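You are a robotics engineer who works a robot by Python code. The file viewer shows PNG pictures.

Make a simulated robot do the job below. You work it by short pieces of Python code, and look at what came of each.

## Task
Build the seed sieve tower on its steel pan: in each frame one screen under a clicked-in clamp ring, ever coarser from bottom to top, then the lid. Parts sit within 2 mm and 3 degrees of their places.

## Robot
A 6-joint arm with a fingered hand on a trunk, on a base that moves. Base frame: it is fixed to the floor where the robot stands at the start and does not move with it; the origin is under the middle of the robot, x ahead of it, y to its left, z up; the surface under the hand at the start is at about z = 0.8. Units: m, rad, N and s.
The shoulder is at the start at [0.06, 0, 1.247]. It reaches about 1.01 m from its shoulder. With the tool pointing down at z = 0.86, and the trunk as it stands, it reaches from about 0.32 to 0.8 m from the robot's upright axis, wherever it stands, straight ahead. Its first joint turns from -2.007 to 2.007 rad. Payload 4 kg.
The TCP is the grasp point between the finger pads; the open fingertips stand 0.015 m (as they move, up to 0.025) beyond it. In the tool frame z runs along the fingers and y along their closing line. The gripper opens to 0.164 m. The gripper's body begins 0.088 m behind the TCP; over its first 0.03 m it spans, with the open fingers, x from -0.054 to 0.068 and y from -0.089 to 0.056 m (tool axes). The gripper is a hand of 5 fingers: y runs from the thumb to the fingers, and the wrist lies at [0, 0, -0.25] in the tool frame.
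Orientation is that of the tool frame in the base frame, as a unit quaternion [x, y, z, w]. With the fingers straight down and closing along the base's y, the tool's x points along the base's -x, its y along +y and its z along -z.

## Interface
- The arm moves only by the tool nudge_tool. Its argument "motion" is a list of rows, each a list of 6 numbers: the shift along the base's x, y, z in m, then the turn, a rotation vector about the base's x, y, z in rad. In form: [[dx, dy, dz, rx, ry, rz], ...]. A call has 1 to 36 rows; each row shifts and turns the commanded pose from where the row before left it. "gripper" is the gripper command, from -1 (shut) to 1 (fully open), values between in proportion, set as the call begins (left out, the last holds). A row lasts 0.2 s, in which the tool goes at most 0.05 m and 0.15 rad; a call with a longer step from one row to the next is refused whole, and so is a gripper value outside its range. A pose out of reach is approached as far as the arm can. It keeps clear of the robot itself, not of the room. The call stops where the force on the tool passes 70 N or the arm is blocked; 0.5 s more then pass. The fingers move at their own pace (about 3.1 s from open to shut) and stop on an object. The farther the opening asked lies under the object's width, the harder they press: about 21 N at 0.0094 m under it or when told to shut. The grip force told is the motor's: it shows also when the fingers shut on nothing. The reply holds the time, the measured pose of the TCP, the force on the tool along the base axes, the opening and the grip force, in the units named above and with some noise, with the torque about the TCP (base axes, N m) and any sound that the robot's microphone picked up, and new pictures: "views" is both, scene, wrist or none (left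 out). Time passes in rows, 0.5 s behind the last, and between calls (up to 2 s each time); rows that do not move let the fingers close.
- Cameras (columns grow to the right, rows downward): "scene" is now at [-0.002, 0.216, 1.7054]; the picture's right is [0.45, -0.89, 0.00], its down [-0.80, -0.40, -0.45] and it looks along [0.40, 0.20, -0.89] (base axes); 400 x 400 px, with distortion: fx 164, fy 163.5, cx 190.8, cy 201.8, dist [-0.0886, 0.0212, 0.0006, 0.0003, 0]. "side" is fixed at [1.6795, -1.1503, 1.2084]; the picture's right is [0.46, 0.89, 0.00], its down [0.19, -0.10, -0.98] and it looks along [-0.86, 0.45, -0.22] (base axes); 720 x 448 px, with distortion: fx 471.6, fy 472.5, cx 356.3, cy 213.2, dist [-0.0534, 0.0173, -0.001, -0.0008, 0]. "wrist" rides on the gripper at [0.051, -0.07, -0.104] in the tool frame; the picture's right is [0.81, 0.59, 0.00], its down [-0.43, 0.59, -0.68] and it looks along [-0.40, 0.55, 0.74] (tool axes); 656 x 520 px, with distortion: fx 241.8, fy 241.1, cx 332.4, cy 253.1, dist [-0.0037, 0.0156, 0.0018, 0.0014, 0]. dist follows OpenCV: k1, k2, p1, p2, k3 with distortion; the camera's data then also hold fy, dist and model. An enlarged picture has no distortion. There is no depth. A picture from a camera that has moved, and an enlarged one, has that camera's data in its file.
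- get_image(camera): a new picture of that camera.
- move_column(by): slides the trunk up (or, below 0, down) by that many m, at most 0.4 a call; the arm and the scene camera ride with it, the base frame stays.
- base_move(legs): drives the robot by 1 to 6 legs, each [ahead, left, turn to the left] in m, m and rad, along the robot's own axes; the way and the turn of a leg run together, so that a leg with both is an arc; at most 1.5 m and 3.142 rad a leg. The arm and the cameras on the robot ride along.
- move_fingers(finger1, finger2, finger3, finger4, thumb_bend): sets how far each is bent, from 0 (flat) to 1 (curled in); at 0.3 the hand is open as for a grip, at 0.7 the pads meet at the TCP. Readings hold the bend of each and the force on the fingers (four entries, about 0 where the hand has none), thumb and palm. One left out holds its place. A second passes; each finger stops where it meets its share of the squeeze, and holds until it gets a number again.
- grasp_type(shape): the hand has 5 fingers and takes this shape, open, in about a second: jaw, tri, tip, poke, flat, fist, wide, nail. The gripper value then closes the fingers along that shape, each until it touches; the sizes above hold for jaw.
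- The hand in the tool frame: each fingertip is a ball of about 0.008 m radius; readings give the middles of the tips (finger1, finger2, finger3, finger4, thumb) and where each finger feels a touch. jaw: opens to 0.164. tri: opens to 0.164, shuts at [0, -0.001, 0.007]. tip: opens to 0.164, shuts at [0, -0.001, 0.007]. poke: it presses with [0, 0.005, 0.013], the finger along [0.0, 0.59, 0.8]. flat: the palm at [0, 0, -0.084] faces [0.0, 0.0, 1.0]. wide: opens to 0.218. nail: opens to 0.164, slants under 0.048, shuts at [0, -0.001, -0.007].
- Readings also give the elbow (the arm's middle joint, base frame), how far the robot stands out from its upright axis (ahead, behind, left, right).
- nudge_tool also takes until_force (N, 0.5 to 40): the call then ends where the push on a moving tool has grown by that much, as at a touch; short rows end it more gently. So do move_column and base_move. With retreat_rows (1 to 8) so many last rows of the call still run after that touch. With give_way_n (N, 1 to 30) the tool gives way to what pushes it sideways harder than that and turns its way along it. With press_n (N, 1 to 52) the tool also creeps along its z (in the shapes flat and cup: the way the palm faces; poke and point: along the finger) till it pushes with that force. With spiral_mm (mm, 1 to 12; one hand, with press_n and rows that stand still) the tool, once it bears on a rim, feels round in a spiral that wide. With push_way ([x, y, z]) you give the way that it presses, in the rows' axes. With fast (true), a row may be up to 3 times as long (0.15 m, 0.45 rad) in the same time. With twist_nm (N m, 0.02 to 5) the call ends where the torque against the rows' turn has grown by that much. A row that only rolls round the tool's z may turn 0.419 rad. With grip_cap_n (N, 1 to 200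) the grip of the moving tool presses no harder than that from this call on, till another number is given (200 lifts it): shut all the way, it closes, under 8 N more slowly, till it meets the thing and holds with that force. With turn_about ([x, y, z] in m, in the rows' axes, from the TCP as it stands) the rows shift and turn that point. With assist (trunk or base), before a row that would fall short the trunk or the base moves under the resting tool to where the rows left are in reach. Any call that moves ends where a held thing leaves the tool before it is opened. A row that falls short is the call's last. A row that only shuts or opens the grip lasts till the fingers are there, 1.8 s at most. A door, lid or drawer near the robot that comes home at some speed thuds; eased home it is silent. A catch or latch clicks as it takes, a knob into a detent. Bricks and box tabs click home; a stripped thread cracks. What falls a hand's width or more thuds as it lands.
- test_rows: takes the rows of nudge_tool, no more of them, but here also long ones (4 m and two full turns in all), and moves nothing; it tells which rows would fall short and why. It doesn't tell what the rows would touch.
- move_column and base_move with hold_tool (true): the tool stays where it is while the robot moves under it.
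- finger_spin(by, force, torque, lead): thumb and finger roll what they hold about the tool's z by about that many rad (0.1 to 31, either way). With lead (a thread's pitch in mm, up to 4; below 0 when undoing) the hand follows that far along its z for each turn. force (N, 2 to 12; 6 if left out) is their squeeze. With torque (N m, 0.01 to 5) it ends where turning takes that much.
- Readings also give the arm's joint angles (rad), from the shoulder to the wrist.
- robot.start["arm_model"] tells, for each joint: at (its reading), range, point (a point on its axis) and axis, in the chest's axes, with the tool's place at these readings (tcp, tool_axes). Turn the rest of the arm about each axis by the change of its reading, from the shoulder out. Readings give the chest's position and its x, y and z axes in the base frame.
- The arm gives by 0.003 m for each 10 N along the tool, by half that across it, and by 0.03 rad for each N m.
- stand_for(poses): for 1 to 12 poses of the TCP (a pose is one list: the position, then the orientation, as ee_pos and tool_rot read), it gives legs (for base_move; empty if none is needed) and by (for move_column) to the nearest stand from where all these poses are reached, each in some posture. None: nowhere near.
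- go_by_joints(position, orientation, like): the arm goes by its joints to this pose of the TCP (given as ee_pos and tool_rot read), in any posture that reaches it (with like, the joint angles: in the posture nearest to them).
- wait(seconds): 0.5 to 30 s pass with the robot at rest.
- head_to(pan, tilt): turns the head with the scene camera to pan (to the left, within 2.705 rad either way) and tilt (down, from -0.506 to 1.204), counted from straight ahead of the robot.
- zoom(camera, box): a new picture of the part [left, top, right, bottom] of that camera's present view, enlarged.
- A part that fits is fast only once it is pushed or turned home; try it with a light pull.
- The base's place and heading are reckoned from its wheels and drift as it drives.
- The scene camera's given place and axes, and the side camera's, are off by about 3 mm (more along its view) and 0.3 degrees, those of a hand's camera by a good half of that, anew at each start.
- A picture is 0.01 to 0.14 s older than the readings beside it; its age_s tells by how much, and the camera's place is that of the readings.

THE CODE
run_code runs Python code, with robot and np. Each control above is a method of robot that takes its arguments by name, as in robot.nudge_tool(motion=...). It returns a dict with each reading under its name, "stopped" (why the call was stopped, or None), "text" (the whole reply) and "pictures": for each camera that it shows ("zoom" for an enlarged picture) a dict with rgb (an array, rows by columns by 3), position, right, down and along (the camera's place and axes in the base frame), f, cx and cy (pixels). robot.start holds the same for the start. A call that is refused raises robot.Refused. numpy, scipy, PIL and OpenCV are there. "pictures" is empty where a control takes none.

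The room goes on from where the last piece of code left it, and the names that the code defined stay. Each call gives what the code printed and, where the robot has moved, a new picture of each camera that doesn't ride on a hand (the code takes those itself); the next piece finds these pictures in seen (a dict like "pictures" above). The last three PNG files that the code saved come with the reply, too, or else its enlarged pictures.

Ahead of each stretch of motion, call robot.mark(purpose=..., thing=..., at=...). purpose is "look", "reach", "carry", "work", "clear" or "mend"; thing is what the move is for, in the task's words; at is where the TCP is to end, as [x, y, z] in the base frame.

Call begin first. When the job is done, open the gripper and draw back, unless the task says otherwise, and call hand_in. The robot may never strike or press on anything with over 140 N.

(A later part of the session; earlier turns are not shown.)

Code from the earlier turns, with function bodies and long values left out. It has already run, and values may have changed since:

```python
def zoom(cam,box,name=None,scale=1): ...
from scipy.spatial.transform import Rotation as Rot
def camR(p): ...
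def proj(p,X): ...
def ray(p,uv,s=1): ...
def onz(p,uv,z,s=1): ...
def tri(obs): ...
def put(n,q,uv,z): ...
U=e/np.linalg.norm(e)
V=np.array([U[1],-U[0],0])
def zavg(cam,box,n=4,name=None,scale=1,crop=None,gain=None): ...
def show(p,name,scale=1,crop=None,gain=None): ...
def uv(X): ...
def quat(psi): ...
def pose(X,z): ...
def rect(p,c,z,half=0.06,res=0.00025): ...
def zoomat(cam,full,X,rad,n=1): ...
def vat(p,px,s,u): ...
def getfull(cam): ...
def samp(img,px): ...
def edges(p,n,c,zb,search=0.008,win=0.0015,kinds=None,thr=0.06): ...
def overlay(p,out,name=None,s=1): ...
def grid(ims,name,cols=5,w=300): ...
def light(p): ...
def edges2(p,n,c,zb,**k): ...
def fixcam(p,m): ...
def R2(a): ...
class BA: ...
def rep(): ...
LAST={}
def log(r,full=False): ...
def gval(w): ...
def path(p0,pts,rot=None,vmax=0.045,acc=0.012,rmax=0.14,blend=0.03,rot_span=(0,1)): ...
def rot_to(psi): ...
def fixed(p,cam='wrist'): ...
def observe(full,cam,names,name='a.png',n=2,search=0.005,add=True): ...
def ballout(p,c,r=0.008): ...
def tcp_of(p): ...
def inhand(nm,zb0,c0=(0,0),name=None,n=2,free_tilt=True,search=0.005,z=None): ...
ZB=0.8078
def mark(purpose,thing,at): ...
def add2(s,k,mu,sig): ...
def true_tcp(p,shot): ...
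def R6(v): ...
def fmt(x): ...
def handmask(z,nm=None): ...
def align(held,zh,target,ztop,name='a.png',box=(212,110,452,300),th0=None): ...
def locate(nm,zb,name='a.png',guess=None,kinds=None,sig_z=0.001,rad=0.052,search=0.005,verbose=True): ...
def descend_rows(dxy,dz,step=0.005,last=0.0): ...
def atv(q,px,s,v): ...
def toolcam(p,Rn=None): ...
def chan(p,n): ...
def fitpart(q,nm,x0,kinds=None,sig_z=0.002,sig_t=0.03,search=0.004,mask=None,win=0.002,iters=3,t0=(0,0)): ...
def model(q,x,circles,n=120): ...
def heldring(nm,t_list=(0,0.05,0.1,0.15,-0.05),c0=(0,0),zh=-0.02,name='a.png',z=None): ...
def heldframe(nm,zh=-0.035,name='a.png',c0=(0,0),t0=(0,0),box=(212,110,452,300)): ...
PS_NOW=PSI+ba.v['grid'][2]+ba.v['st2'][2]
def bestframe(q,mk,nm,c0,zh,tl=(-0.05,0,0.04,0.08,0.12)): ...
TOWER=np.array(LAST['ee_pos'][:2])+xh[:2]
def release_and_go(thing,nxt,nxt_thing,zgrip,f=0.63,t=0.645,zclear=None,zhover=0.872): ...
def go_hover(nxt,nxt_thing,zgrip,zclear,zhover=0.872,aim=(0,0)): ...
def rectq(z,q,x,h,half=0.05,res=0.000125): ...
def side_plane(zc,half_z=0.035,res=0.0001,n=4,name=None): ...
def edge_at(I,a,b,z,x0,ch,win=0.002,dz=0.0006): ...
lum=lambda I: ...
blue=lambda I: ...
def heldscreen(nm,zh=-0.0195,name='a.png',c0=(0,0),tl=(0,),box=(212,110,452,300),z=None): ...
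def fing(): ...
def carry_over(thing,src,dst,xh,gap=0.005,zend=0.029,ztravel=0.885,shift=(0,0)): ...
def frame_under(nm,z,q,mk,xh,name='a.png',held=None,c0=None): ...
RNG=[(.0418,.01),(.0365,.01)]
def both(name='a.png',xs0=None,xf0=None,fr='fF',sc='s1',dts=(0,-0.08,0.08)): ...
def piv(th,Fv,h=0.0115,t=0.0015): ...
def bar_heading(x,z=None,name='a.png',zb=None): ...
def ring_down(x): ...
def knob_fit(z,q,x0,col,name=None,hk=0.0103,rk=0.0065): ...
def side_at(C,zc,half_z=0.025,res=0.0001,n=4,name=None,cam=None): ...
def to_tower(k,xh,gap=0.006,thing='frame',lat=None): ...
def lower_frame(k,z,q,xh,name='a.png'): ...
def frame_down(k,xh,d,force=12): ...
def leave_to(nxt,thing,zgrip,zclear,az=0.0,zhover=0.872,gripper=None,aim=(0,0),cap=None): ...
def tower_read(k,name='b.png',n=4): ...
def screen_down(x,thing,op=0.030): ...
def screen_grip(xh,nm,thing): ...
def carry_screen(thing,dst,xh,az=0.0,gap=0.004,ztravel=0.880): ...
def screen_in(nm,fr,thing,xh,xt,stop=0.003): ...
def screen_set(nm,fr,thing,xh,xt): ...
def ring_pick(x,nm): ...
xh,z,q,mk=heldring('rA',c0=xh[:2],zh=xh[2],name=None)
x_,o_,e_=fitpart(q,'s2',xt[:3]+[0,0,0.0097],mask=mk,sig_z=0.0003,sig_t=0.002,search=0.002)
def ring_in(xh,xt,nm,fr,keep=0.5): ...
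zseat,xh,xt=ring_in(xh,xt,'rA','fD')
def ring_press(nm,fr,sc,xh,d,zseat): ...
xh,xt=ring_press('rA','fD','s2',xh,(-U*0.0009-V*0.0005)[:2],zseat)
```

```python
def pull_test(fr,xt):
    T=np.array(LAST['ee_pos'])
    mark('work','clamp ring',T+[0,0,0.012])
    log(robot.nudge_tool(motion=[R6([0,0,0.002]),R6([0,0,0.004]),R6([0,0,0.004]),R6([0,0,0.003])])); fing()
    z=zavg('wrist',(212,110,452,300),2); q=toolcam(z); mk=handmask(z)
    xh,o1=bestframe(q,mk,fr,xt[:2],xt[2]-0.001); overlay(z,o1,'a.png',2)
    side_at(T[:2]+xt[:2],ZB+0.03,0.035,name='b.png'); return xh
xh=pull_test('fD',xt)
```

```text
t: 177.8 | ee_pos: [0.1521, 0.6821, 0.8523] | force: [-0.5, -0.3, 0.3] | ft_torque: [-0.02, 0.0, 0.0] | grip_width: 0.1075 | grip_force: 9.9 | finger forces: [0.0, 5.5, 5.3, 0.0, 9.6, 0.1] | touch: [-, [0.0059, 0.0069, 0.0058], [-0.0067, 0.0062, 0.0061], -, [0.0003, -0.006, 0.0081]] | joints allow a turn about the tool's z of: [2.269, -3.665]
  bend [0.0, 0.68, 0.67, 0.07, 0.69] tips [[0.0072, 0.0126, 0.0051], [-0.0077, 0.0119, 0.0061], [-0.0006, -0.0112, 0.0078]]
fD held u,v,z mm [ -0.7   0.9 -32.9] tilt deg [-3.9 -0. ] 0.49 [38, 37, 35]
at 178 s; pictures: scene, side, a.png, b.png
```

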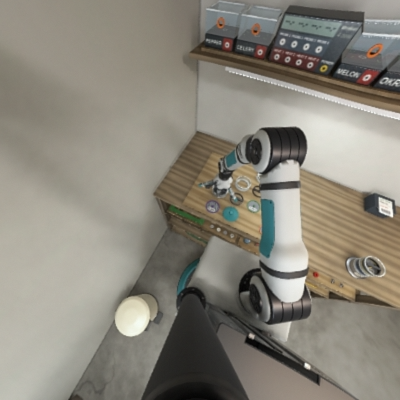

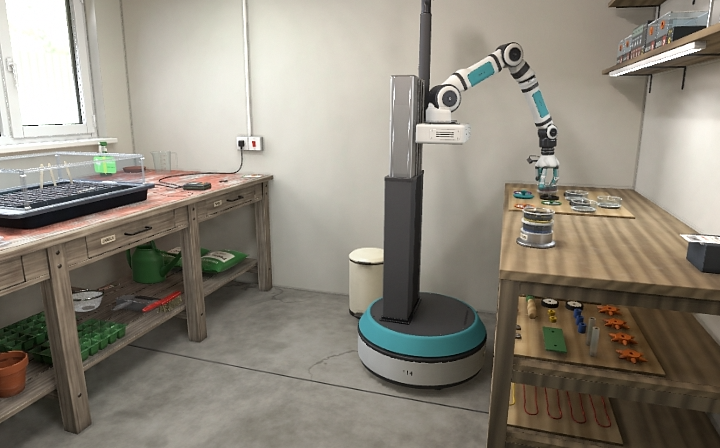

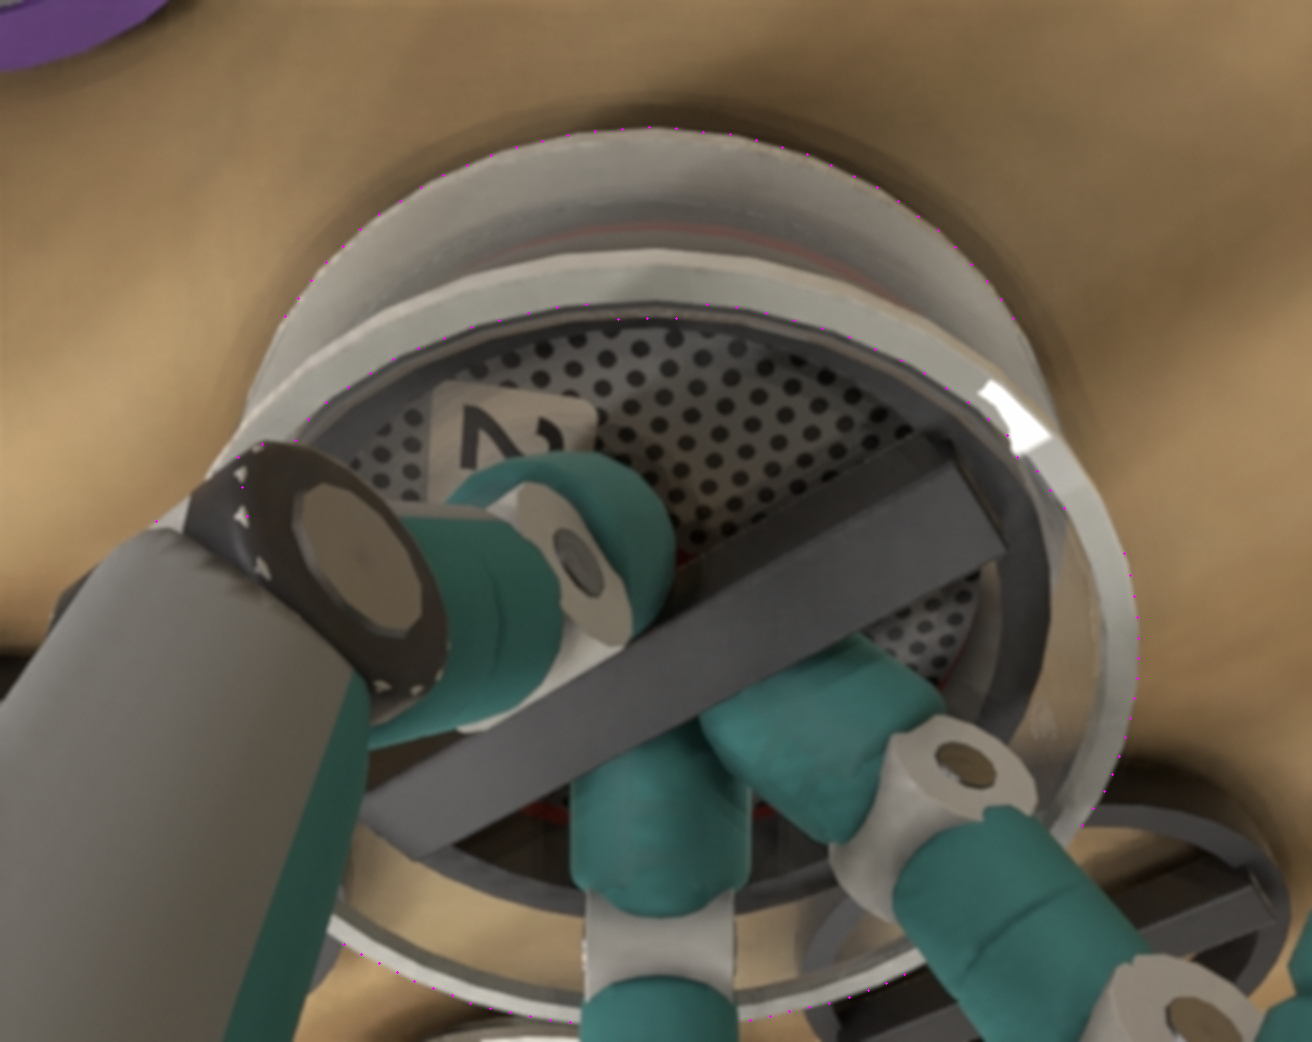

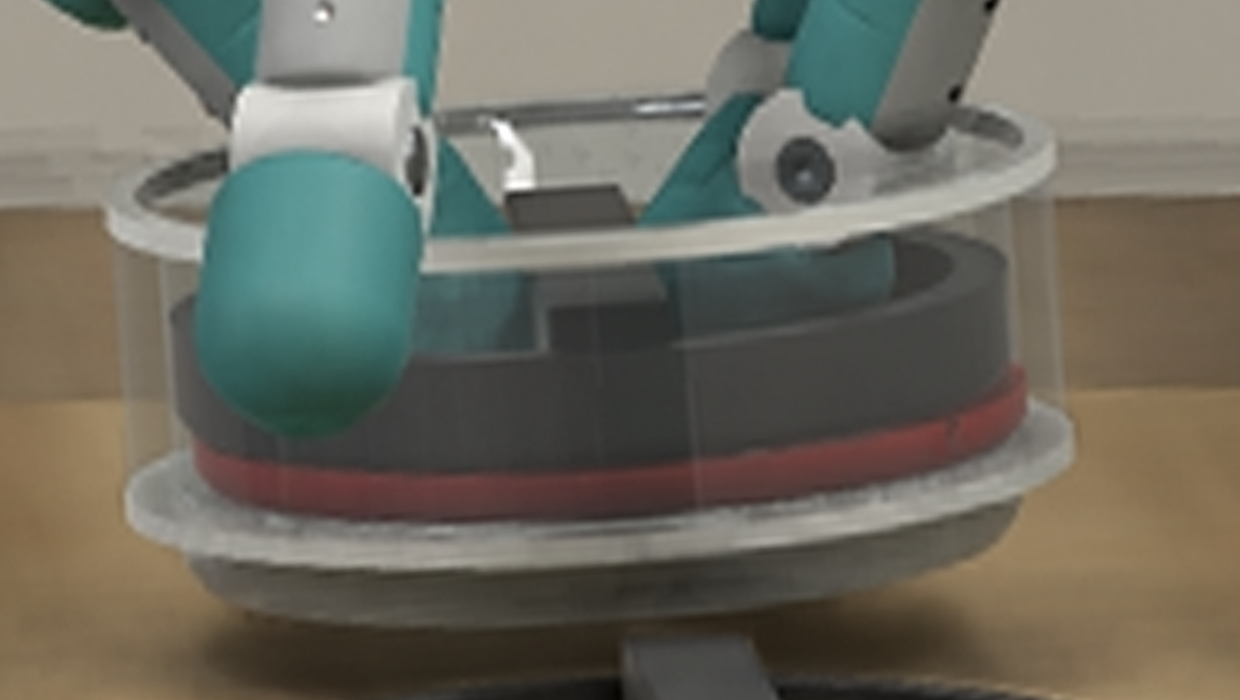

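```python
def to_tower(k,fr,xh,gap=0.006,thing='frame',bias=(0,0)):
    now=np.array(LAST['ee_pos']); rot=rot_to(PS_NOW); R=Rot.from_rotvec(rot); p=R.apply(xh[:3])
    c=np.array(TOWER)-p[:2]+np.array(bias); zb=0.830+0.030*(k-1)
    zend=zb-p[2]; zh=zend+0.008+gap; zt=max(0.915,zh+0.018); far=c-now[:2]; dv=far/np.linalg.norm(far)
    mark('carry',thing,[*c,zend])
    pts=[[*now[:2],0.905],[*(c-dv*0.22),zt],[*c,zt],[*c,zh]]
    rows=path(now,pts,rot=rot,acc=0.006,vmax=0.048,blend=0.02)
    t=robot.test_rows(motion=rows)['text'].split('\n')[0]; print(len(rows),t); assert t.startswith('every')
    log(robot.nudge_tool(motion=rows)); fing()
    z=zavg('wrist',(212,90,452,280),2); q=toolcam(z); mk=handmask(z)
    xh,o1=bestframe(q,mk,fr,p[:2],p[2],tl=(-0.05,-0.02,0,0.03,0.06))
    xt=lower_frame(k,z,q,xh)
    side_plane(zb+0.005,0.06,name='b.png'); return xh,xt
xh,xt=to_tower(3,'fD',xh,bias=(U*0.0015)[:2])
```

```text
27 every row is in reach
t: 183.7 | ee_pos: [0.699, 0.0066, 0.9374] | force: [-0.3, 0.9, -1.0] | ft_torque: [-0.01, 0.02, 0.0] | grip_width: 0.1075 | grip_force: 9.8 | finger forces: [0.0, 5.4, 5.1, 0.1, 9.1, 0.0] | touch: [-, [0.0058, 0.0067, 0.0062], [-0.0073, 0.0063, 0.0055], -, [-0.0005, -0.0061, 0.009]] | joints allow a turn about the tool's z of: [3.84, -1.92]
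  bend [0.0, 0.68, 0.68, 0.05, 0.69] tips [[0.0072, 0.0126, 0.0051], [-0.0081, 0.0113, 0.0059], [-0.0006, -0.0112, 0.0078]]
fD held u,v,z mm [ -0.6  -1.3 -33. ] tilt deg [-0.2  0.2] 0.29 [16, 38, 35]
   u,v,z mm [  1.5  -0.1 -76.8] tilt deg [0.1 0. ] 0.65 [31, 30] d uv mm [2.1 1.1] gap 5.8
   u,v,z mm [  1.5  -0.1 -76.8] tilt deg [0.1 0. ] 0.65 [31, 30] d uv mm [2.1 1.1] gap 5.8
   u,v,z mm [  1.5  -0.1 -76.8] tilt deg [0.1 0. ] 0.65 [31, 30] d uv mm [2.1 1.1] gap 5.8
at 184 s; pictures: scene, side, a.png, b.png
```

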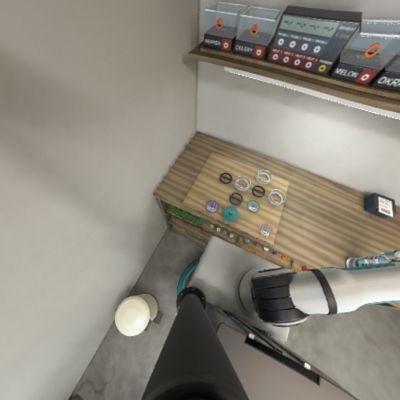

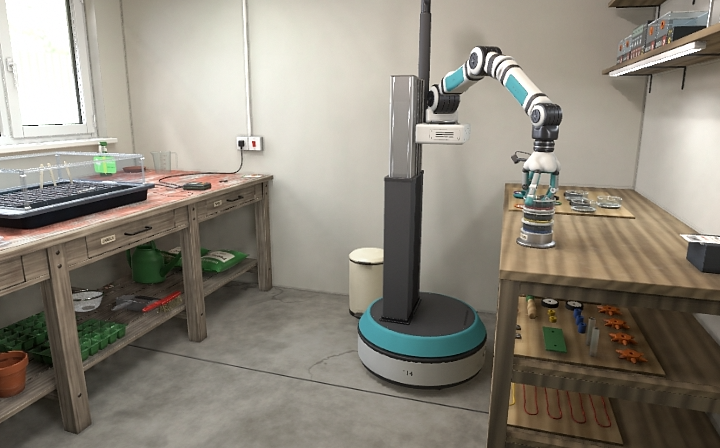

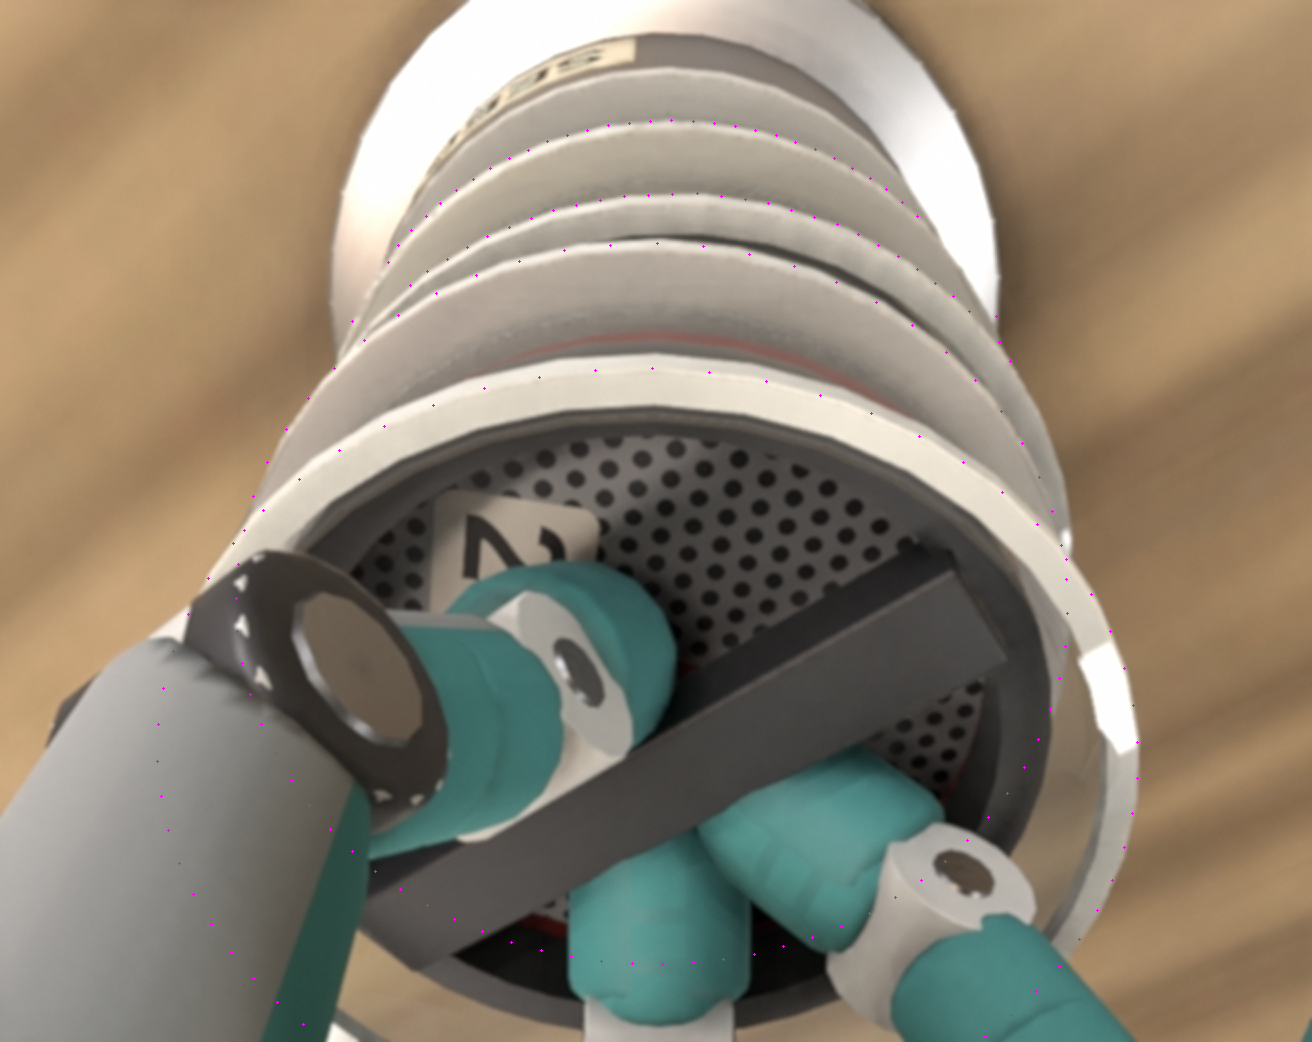

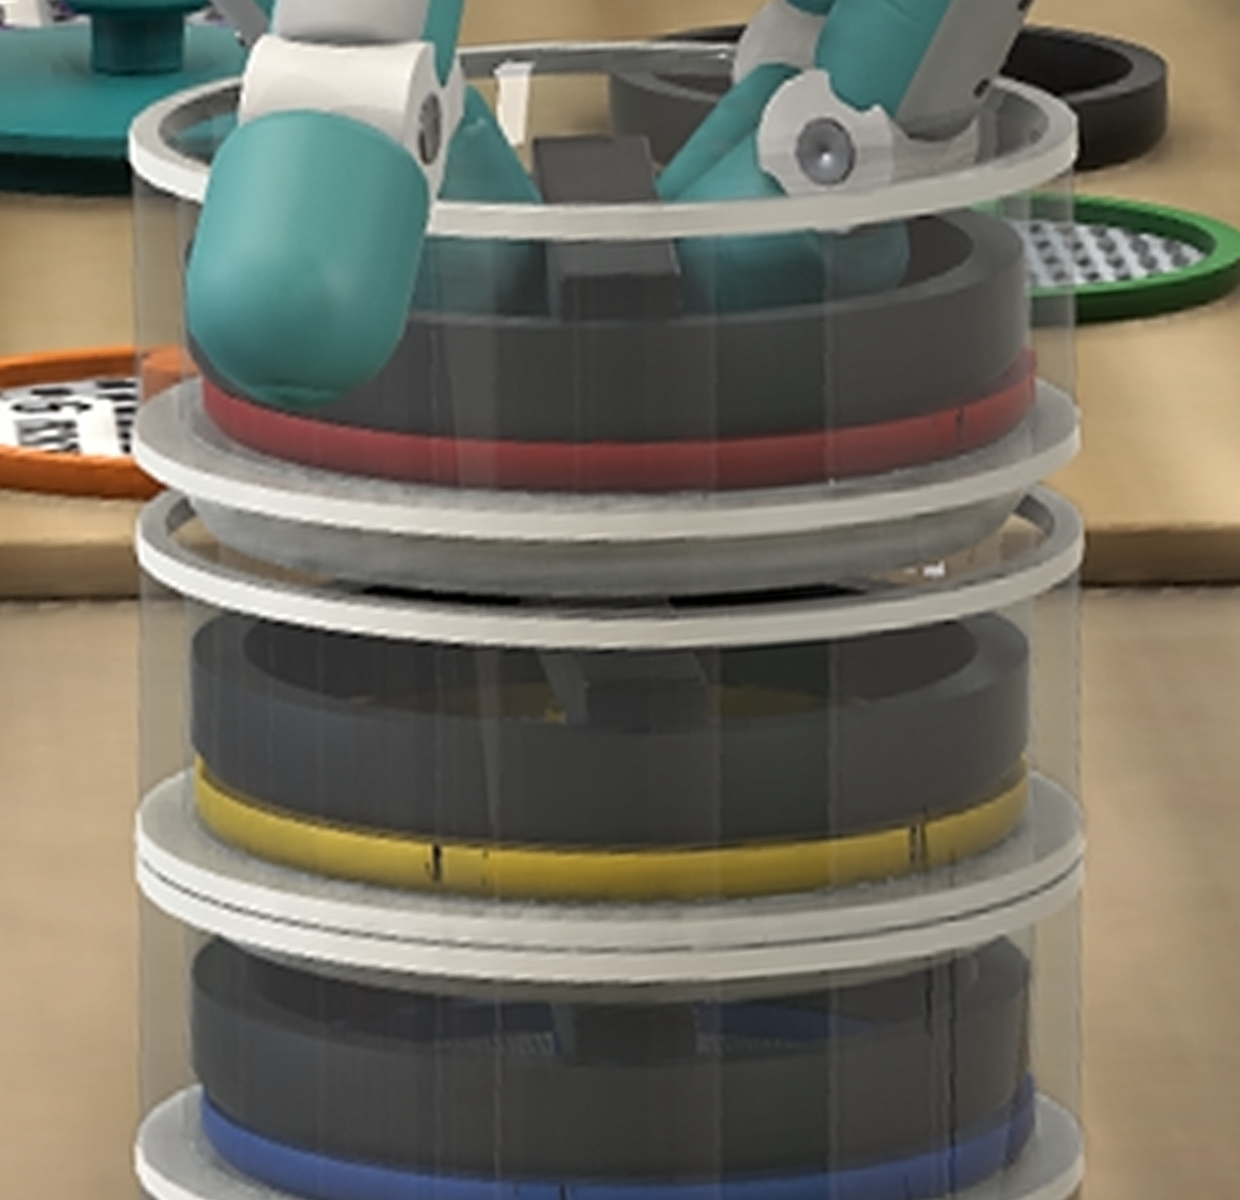

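```python
frame_down(3,xh,(U*0.0019+V*0.0004)[:2])
I,a,b=tower_read(3)
z=zavg('wrist',(212,90,452,280),2); q=toolcam(z); mk=handmask(z)
xh,o1=bestframe(q,mk,'fD',xh[:2],xh[2],tl=(0,)); overlay(z,o1,'a.png',2)
```

```text
t: 186.0 | ee_pos: [0.7002, 0.0107, 0.9262] | force: [0.8, -1.1, 2.9] | ft_torque: [-0.04, 0.03, 0.03] | grip_width: 0.1081 | grip_force: 16.0 | finger forces: [0.1, 8.1, 8.2, 0.0, 15.0, 0.0] | touch: [-, [0.005, 0.0079, 0.0057], [-0.0076, 0.0061, 0.0054], -, [0.0003, -0.0048, 0.0073]] | joints allow a turn about the tool's z of: [3.84, -1.92] | stopped in row 9: the force on the tool changed by as much as was asked; the commanded pose now lies on the row's line, as far along as the tool got
  bend [0.0, 0.68, 0.67, 0.0, 0.7] tips [[0.0054, 0.0125, 0.0055], [-0.0077, 0.0115, 0.0063], [-0.0002, -0.0099, 0.0078]]
expected z 0.923
[('pan', np.float64(-1.4), np.float64(94.7)), ('f1', np.float64(-1.05), np.float64(94.8)), ('f2', np.float64(-0.8), np.float64(95.3)), ('f3', np.float64(-0.15), np.float64(94.4)), ('top rim', np.float64(1.3), np.float64(94.1))]
fD held u,v,z mm [  0.9  -2.8 -32.6] tilt deg [2.6 2.4] 1.3 [17, 38, 38]
at 186 s; pictures: scene, side, b.png, a.png
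```

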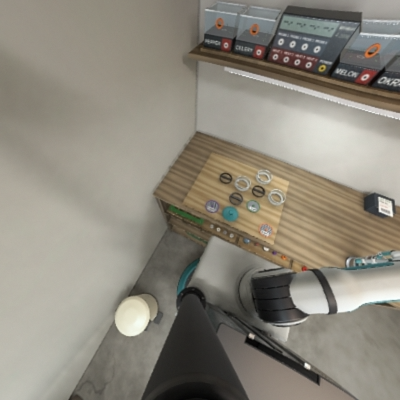

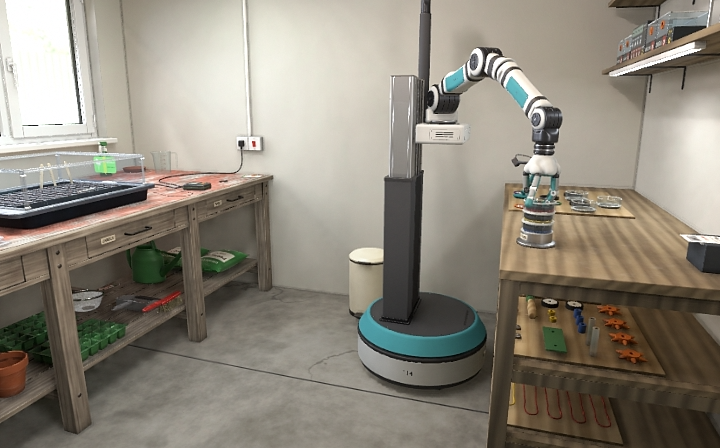

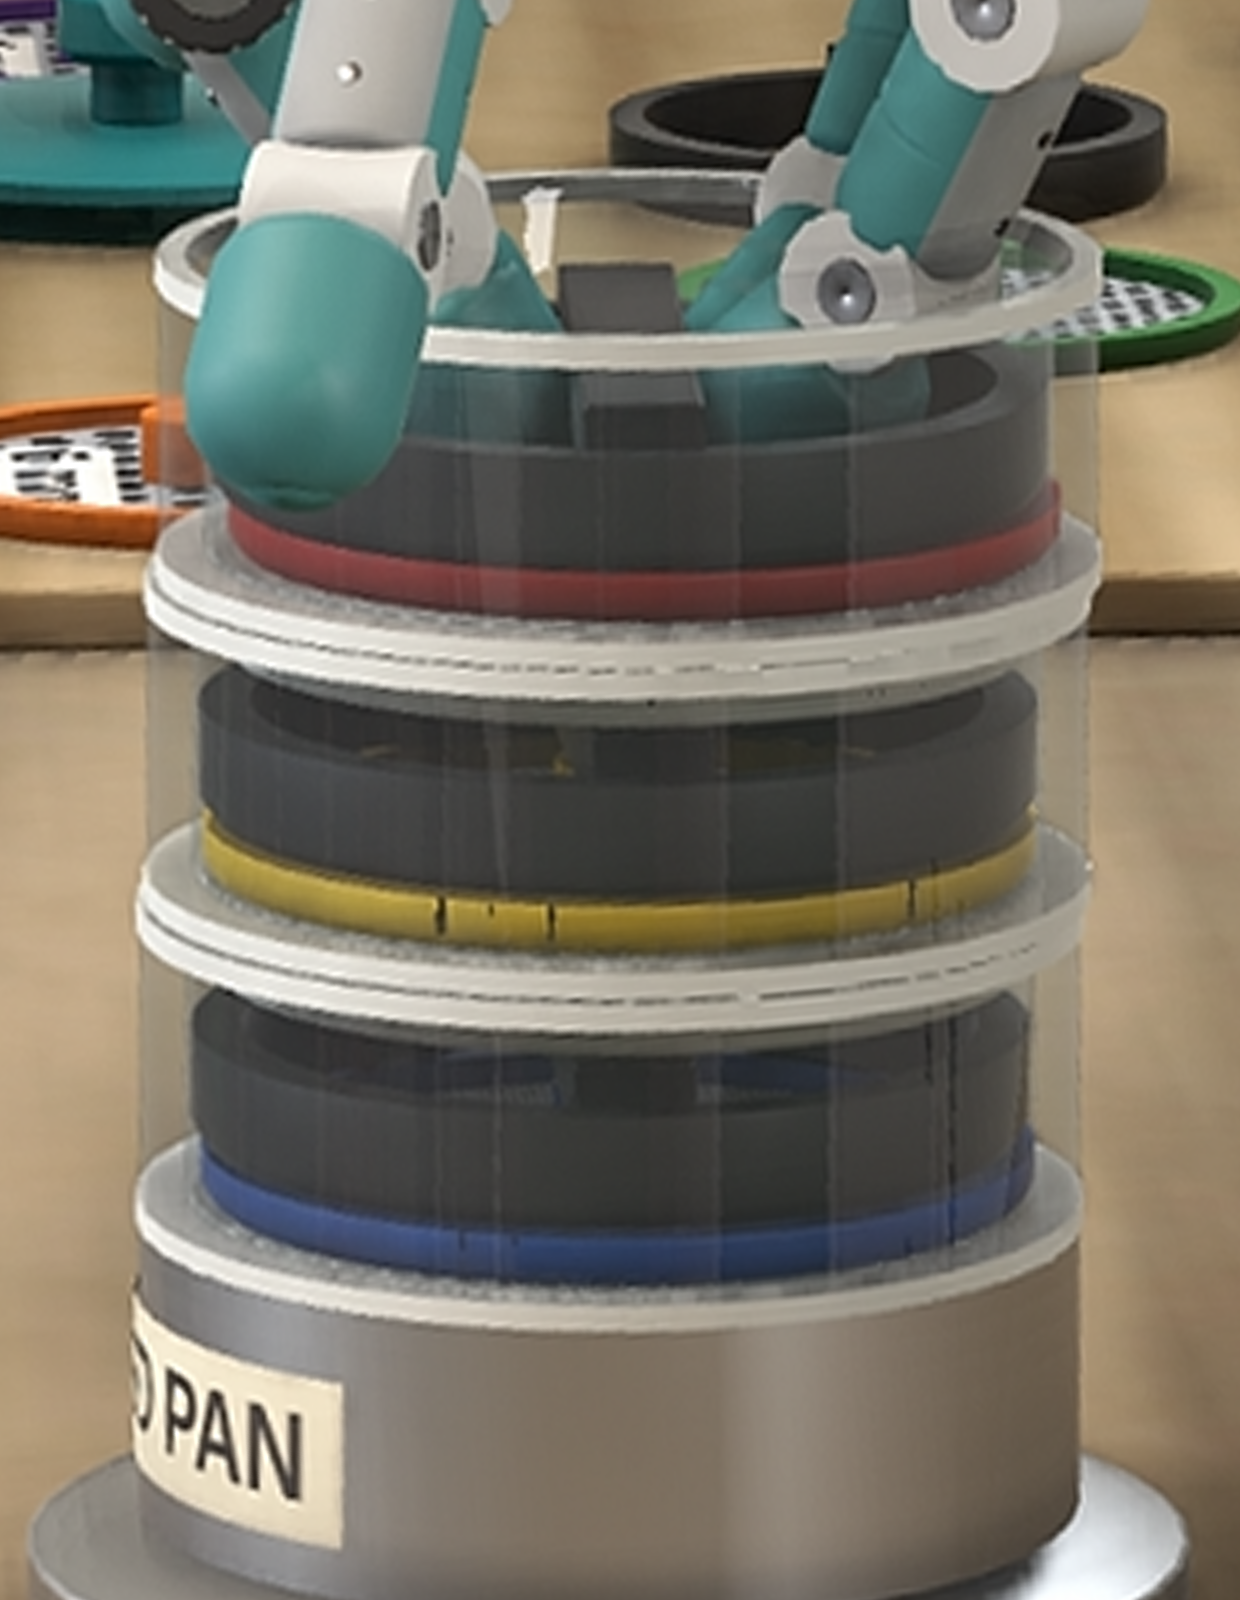

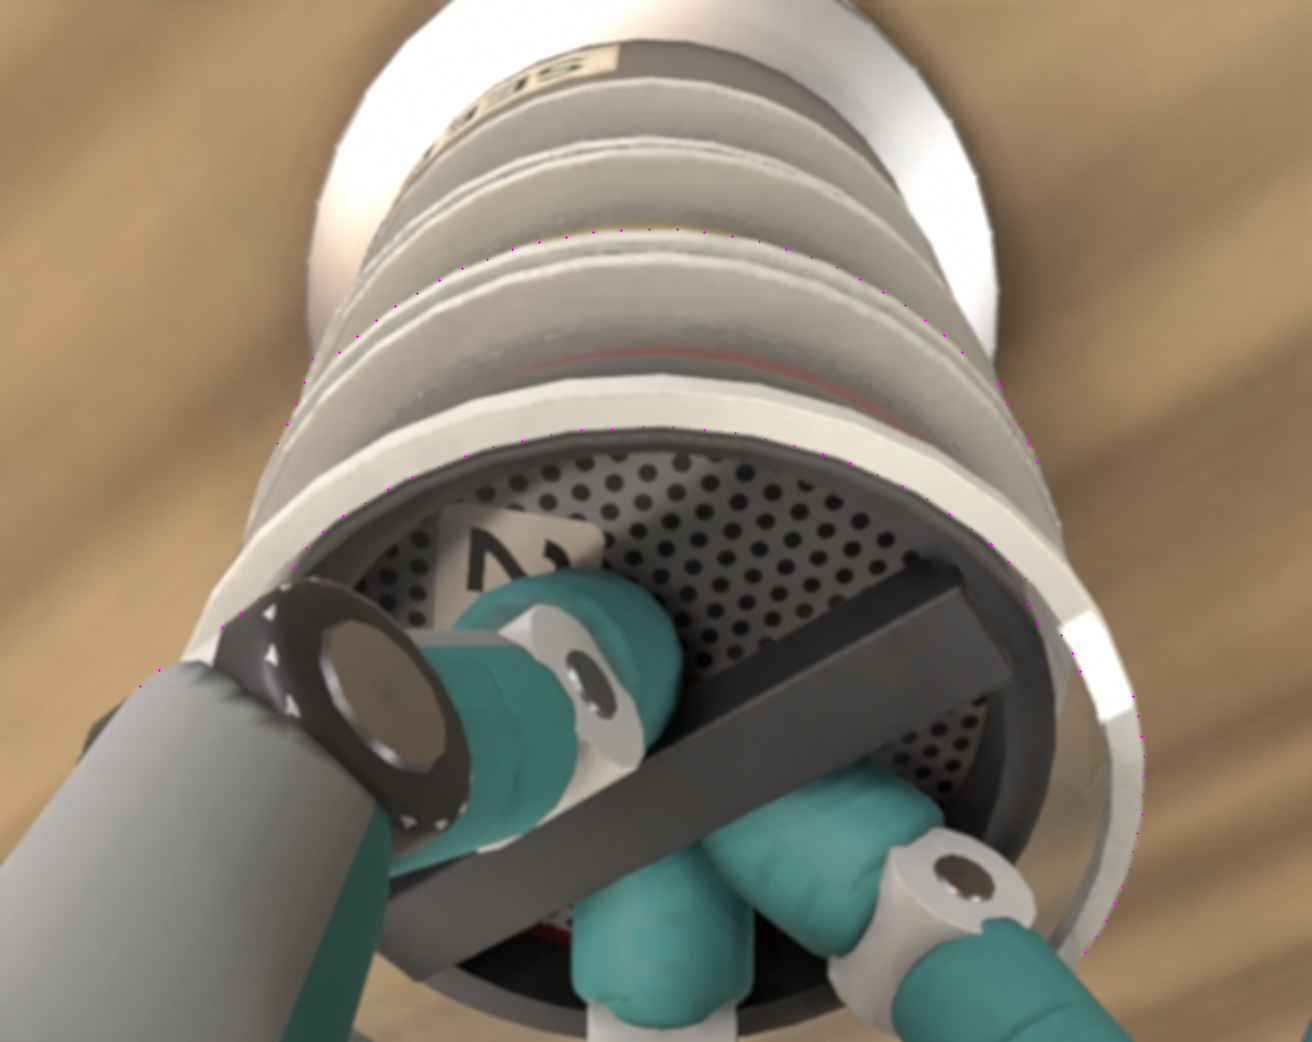

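```python
T=np.array(LAST['ee_pos'])
mark('carry','frame',T-V*0.0025)
log(robot.nudge_tool(motion=[R6(-V*0.0014+[0,0,0.0002]),R6(-V*0.0014)])); fing()
I,a,b=tower_read(3)
```

```text
t: 186.7 | ee_pos: [0.6982, 0.0088, 0.9282] | force: [0.9, 0.6, 3.2] | ft_torque: [-0.01, 0.02, 0.01] | grip_width: 0.1082 | grip_force: 16.0 | finger forces: [0.1, 8.7, 8.6, 0.1, 14.3, 0.1] | touch: [-, [0.0049, 0.0074, 0.0061], [-0.0059, 0.0075, 0.0063], -, [0.0003, -0.0044, 0.0086]] | joints allow a turn about the tool's z of: [3.84, -1.92]
  bend [0.0, 0.68, 0.67, 0.0, 0.7] tips [[0.0061, 0.0135, 0.0065], [-0.0075, 0.0118, 0.0061], [-0.0002, -0.0099, 0.0078]]
[('pan', np.float64(-1.4), np.float64(94.7)), ('f1', np.float64(-1.05), np.float64(94.8)), ('f2', np.float64(-0.9), np.float64(95.1)), ('f3', np.float64(-0.45), np.float64(94.4)), ('top rim', np.float64(2.1), np.float64(92.7))]
at 187 s; pictures: scene, side, b.png
```

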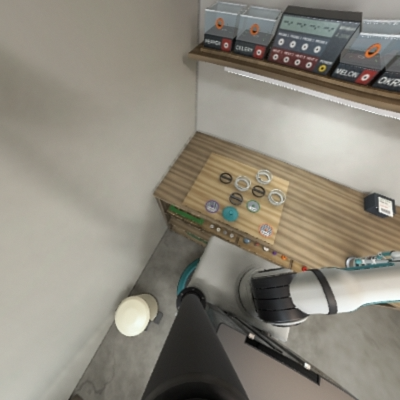

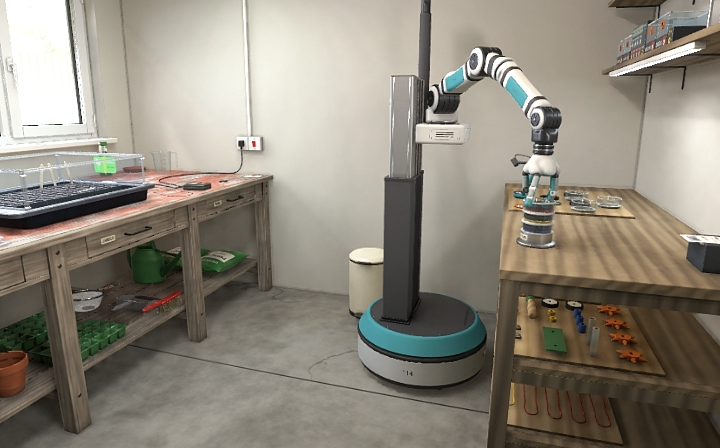

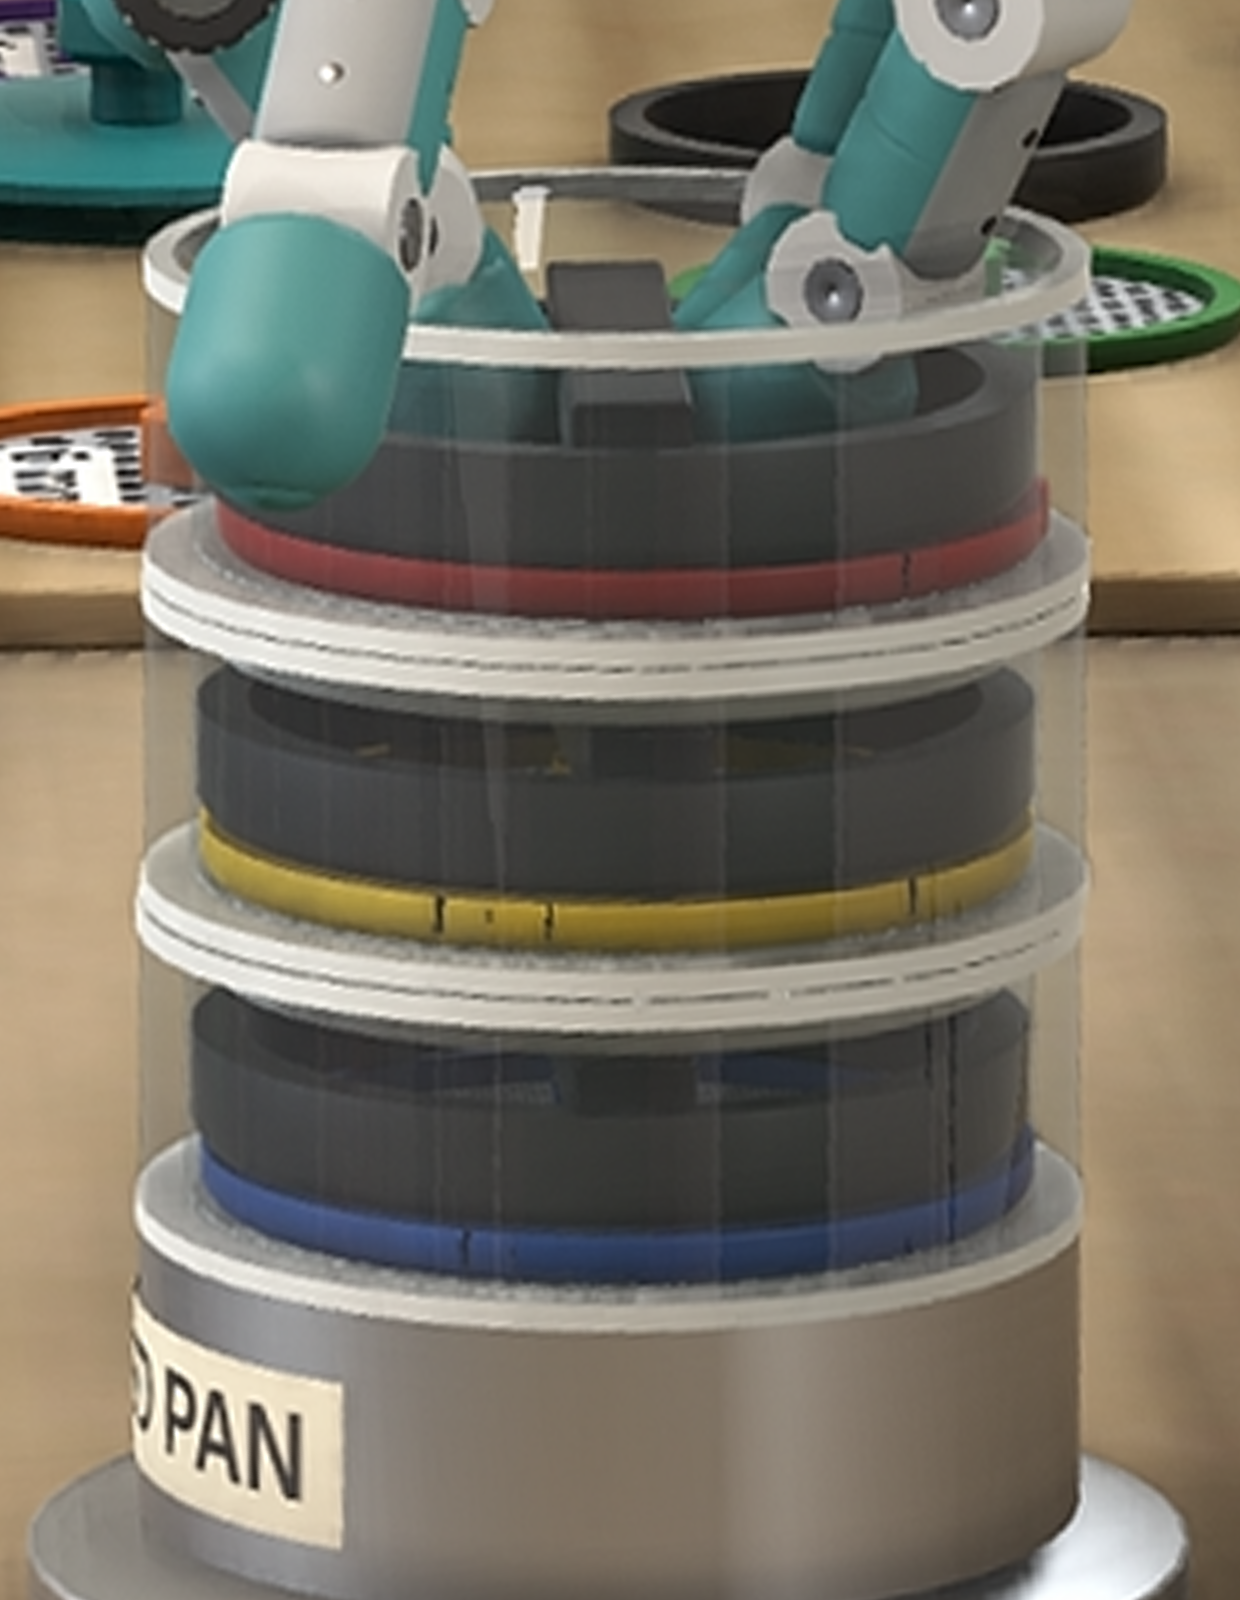

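```python
log(robot.nudge_tool(motion=[R6(-V*0.0012+[0,0,0.0002])])); fing()
T=np.array(LAST['ee_pos']); mark('clear','frame',T+[0,0,0.03])
log(robot.move_fingers(finger2=0.66,finger3=0.66,thumb_bend=0.66)); fing()
I,a,b=tower_read(3)
```

```text
t: 187.2 | ee_pos: [0.6967, 0.007, 0.9263] | force: [0.7, 0.4, 3.4] | ft_torque: [0.01, 0.0, -0.04] | grip_width: 0.1082 | grip_force: 16.3 | finger forces: [0.1, 8.8, 8.7, 0.0, 14.2, 0.0] | touch: [-, [0.0045, 0.008, 0.0059], [-0.0053, 0.0079, 0.0059], -, [0.0001, -0.0054, 0.0078]] | joints allow a turn about the tool's z of: [3.84, -1.92]
  bend [0.0, 0.68, 0.67, 0.0, 0.7] tips [[0.0061, 0.0135, 0.0065], [-0.0075, 0.0118, 0.0061], [-0.0002, -0.0099, 0.0078]]
t: 189.1 | ee_pos: [0.6949, 0.0075, 0.9259] | force: [-0.4, -0.3, 0.9] | mean force: [0.22, 0.32, 0.95] | ft_torque: [-0.01, 0.01, 0.0] | grip_width: 0.1063 | grip_force: 0.9 | finger forces: [0.0, 0.4, 0.0, 0.1, 0.0, 0.0]
  bend [0.0, 0.66, 0.66, 0.05, 0.66] tips [[0.0064, 0.0146, 0.0075], [-0.0095, 0.0153, 0.0062], [-0.0003, -0.0187, 0.0077]]
[('pan', np.float64(-1.4), np.float64(94.7)), ('f1', np.float64(-1.4), np.float64(94.9)), ('f2', np.float64(-1.75), np.float64(94.4)), ('f3', np.float64(-2.15), np.float64(94.4)), ('top rim', np.float64(-0.75), np.float64(91.4))]
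at 189 s; pictures: scene, side, b.png
```

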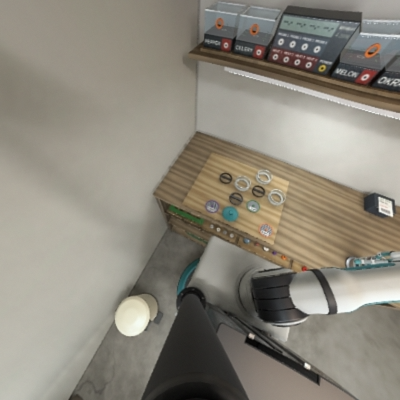

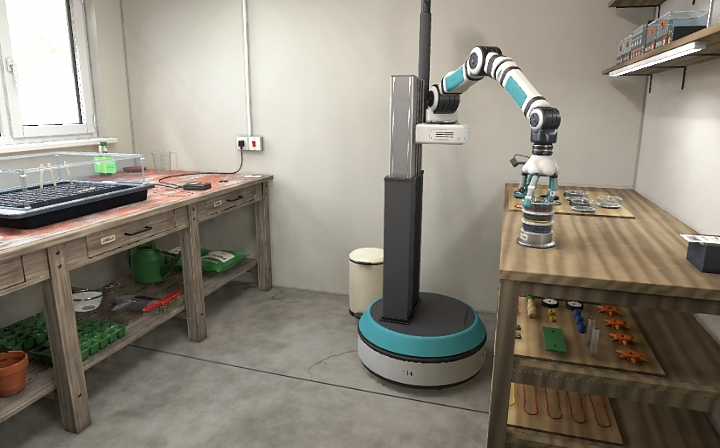

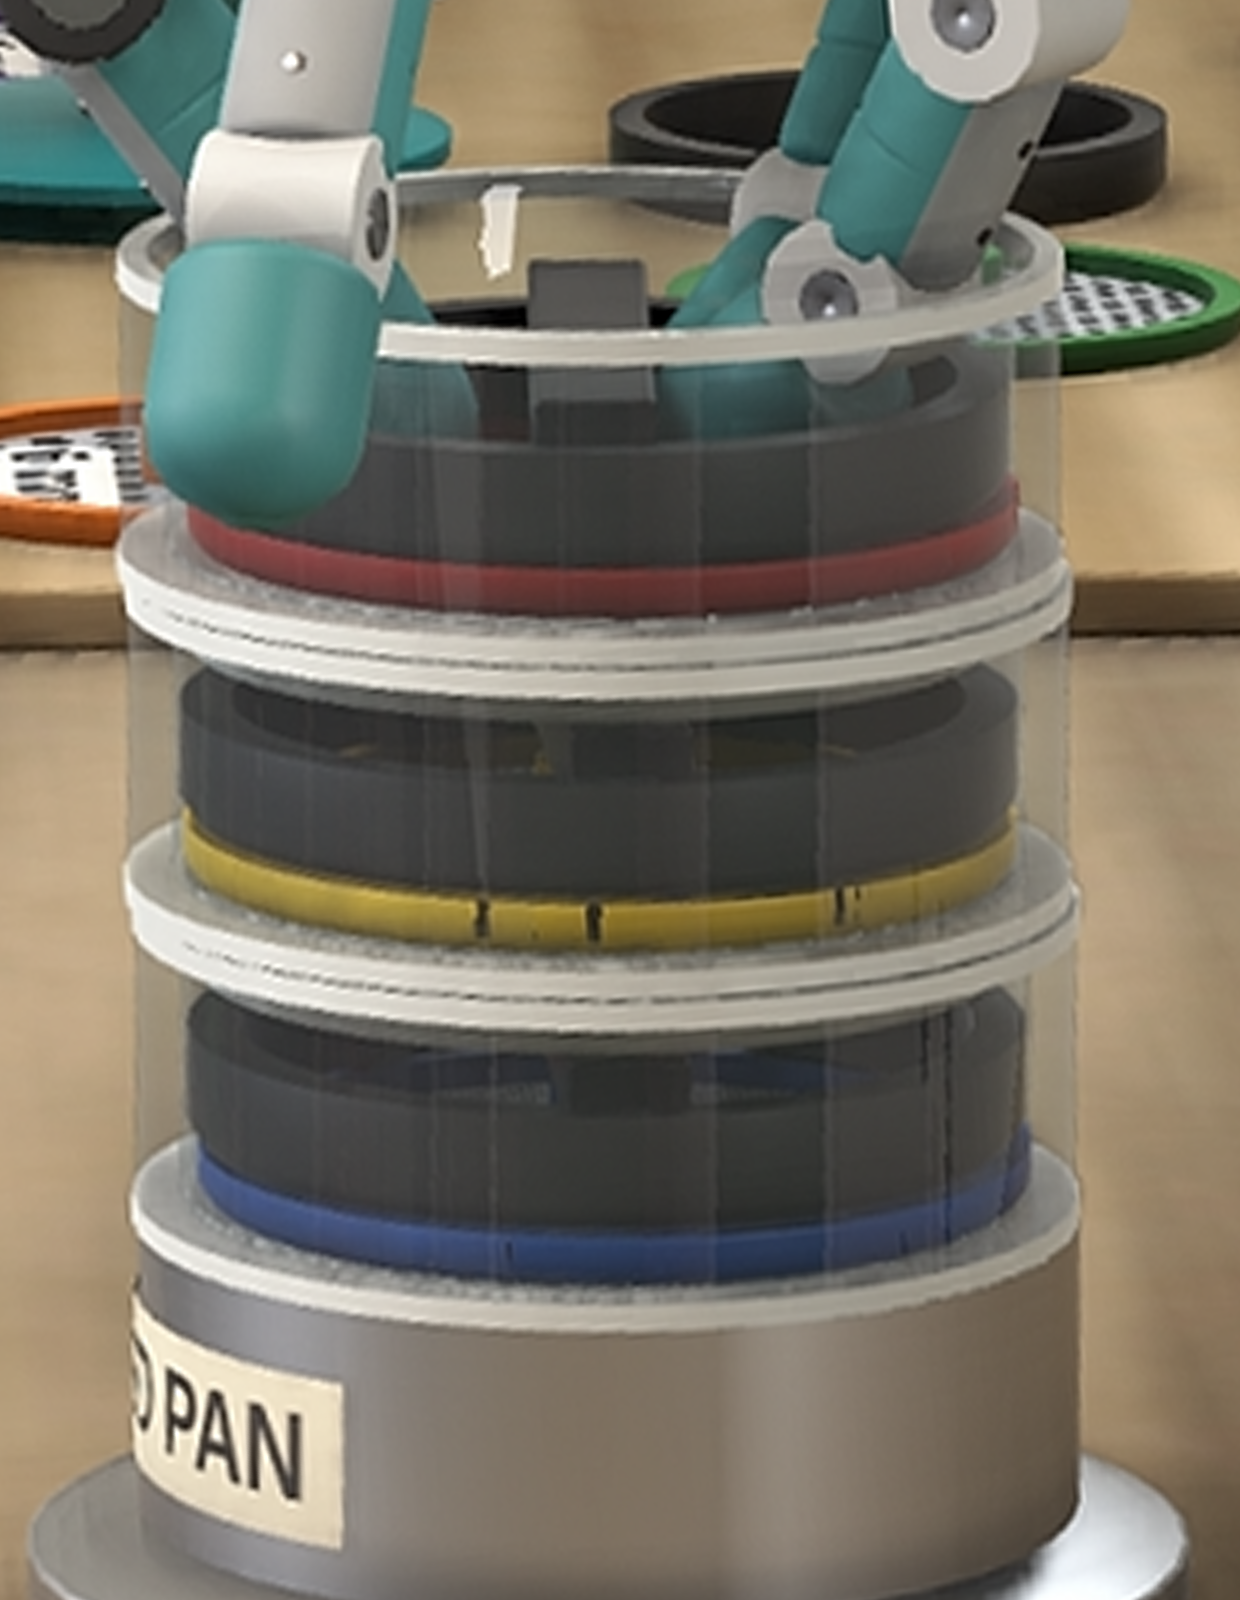

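```python
T=np.array(LAST['ee_pos'])
log(robot.nudge_tool(motion=[R6(V*0.0012+[0,0,0.001]),R6(V*0.0008+[0,0,0.003]),R6([0,0,0.006]),R6([0,0,0.008])])); fing()
I,a,b=tower_read(3)
```

```text
t: 190.4 | ee_pos: [0.6956, 0.0092, 0.945] | force: [-0.3, 0.3, 0.2] | ft_torque: [-0.01, 0.0, -0.01] | grip_width: 0.1063 | grip_force: 0.1 | finger forces: [0.1, 0.0, 0.0, 0.0, 0.1, 0.1] | joints allow a turn about the tool's z of: [3.84, -1.92]
  bend [0.0, 0.66, 0.66, 0.07, 0.66] tips [[0.0089, 0.0134, 0.005], [-0.0085, 0.0132, 0.0073], [0.0, -0.017, 0.0068]]
[('pan', np.float64(-1.4), np.float64(94.7)), ('f1', np.float64(-1.5), np.float64(94.9)), ('f2', np.float64(-1.8), np.float64(94.3)), ('f3', np.float64(-2.05), np.float64(94.4)), ('top rim', np.float64(0.25), np.float64(89.4))]
at 190 s; pictures: scene, side, b.png
```

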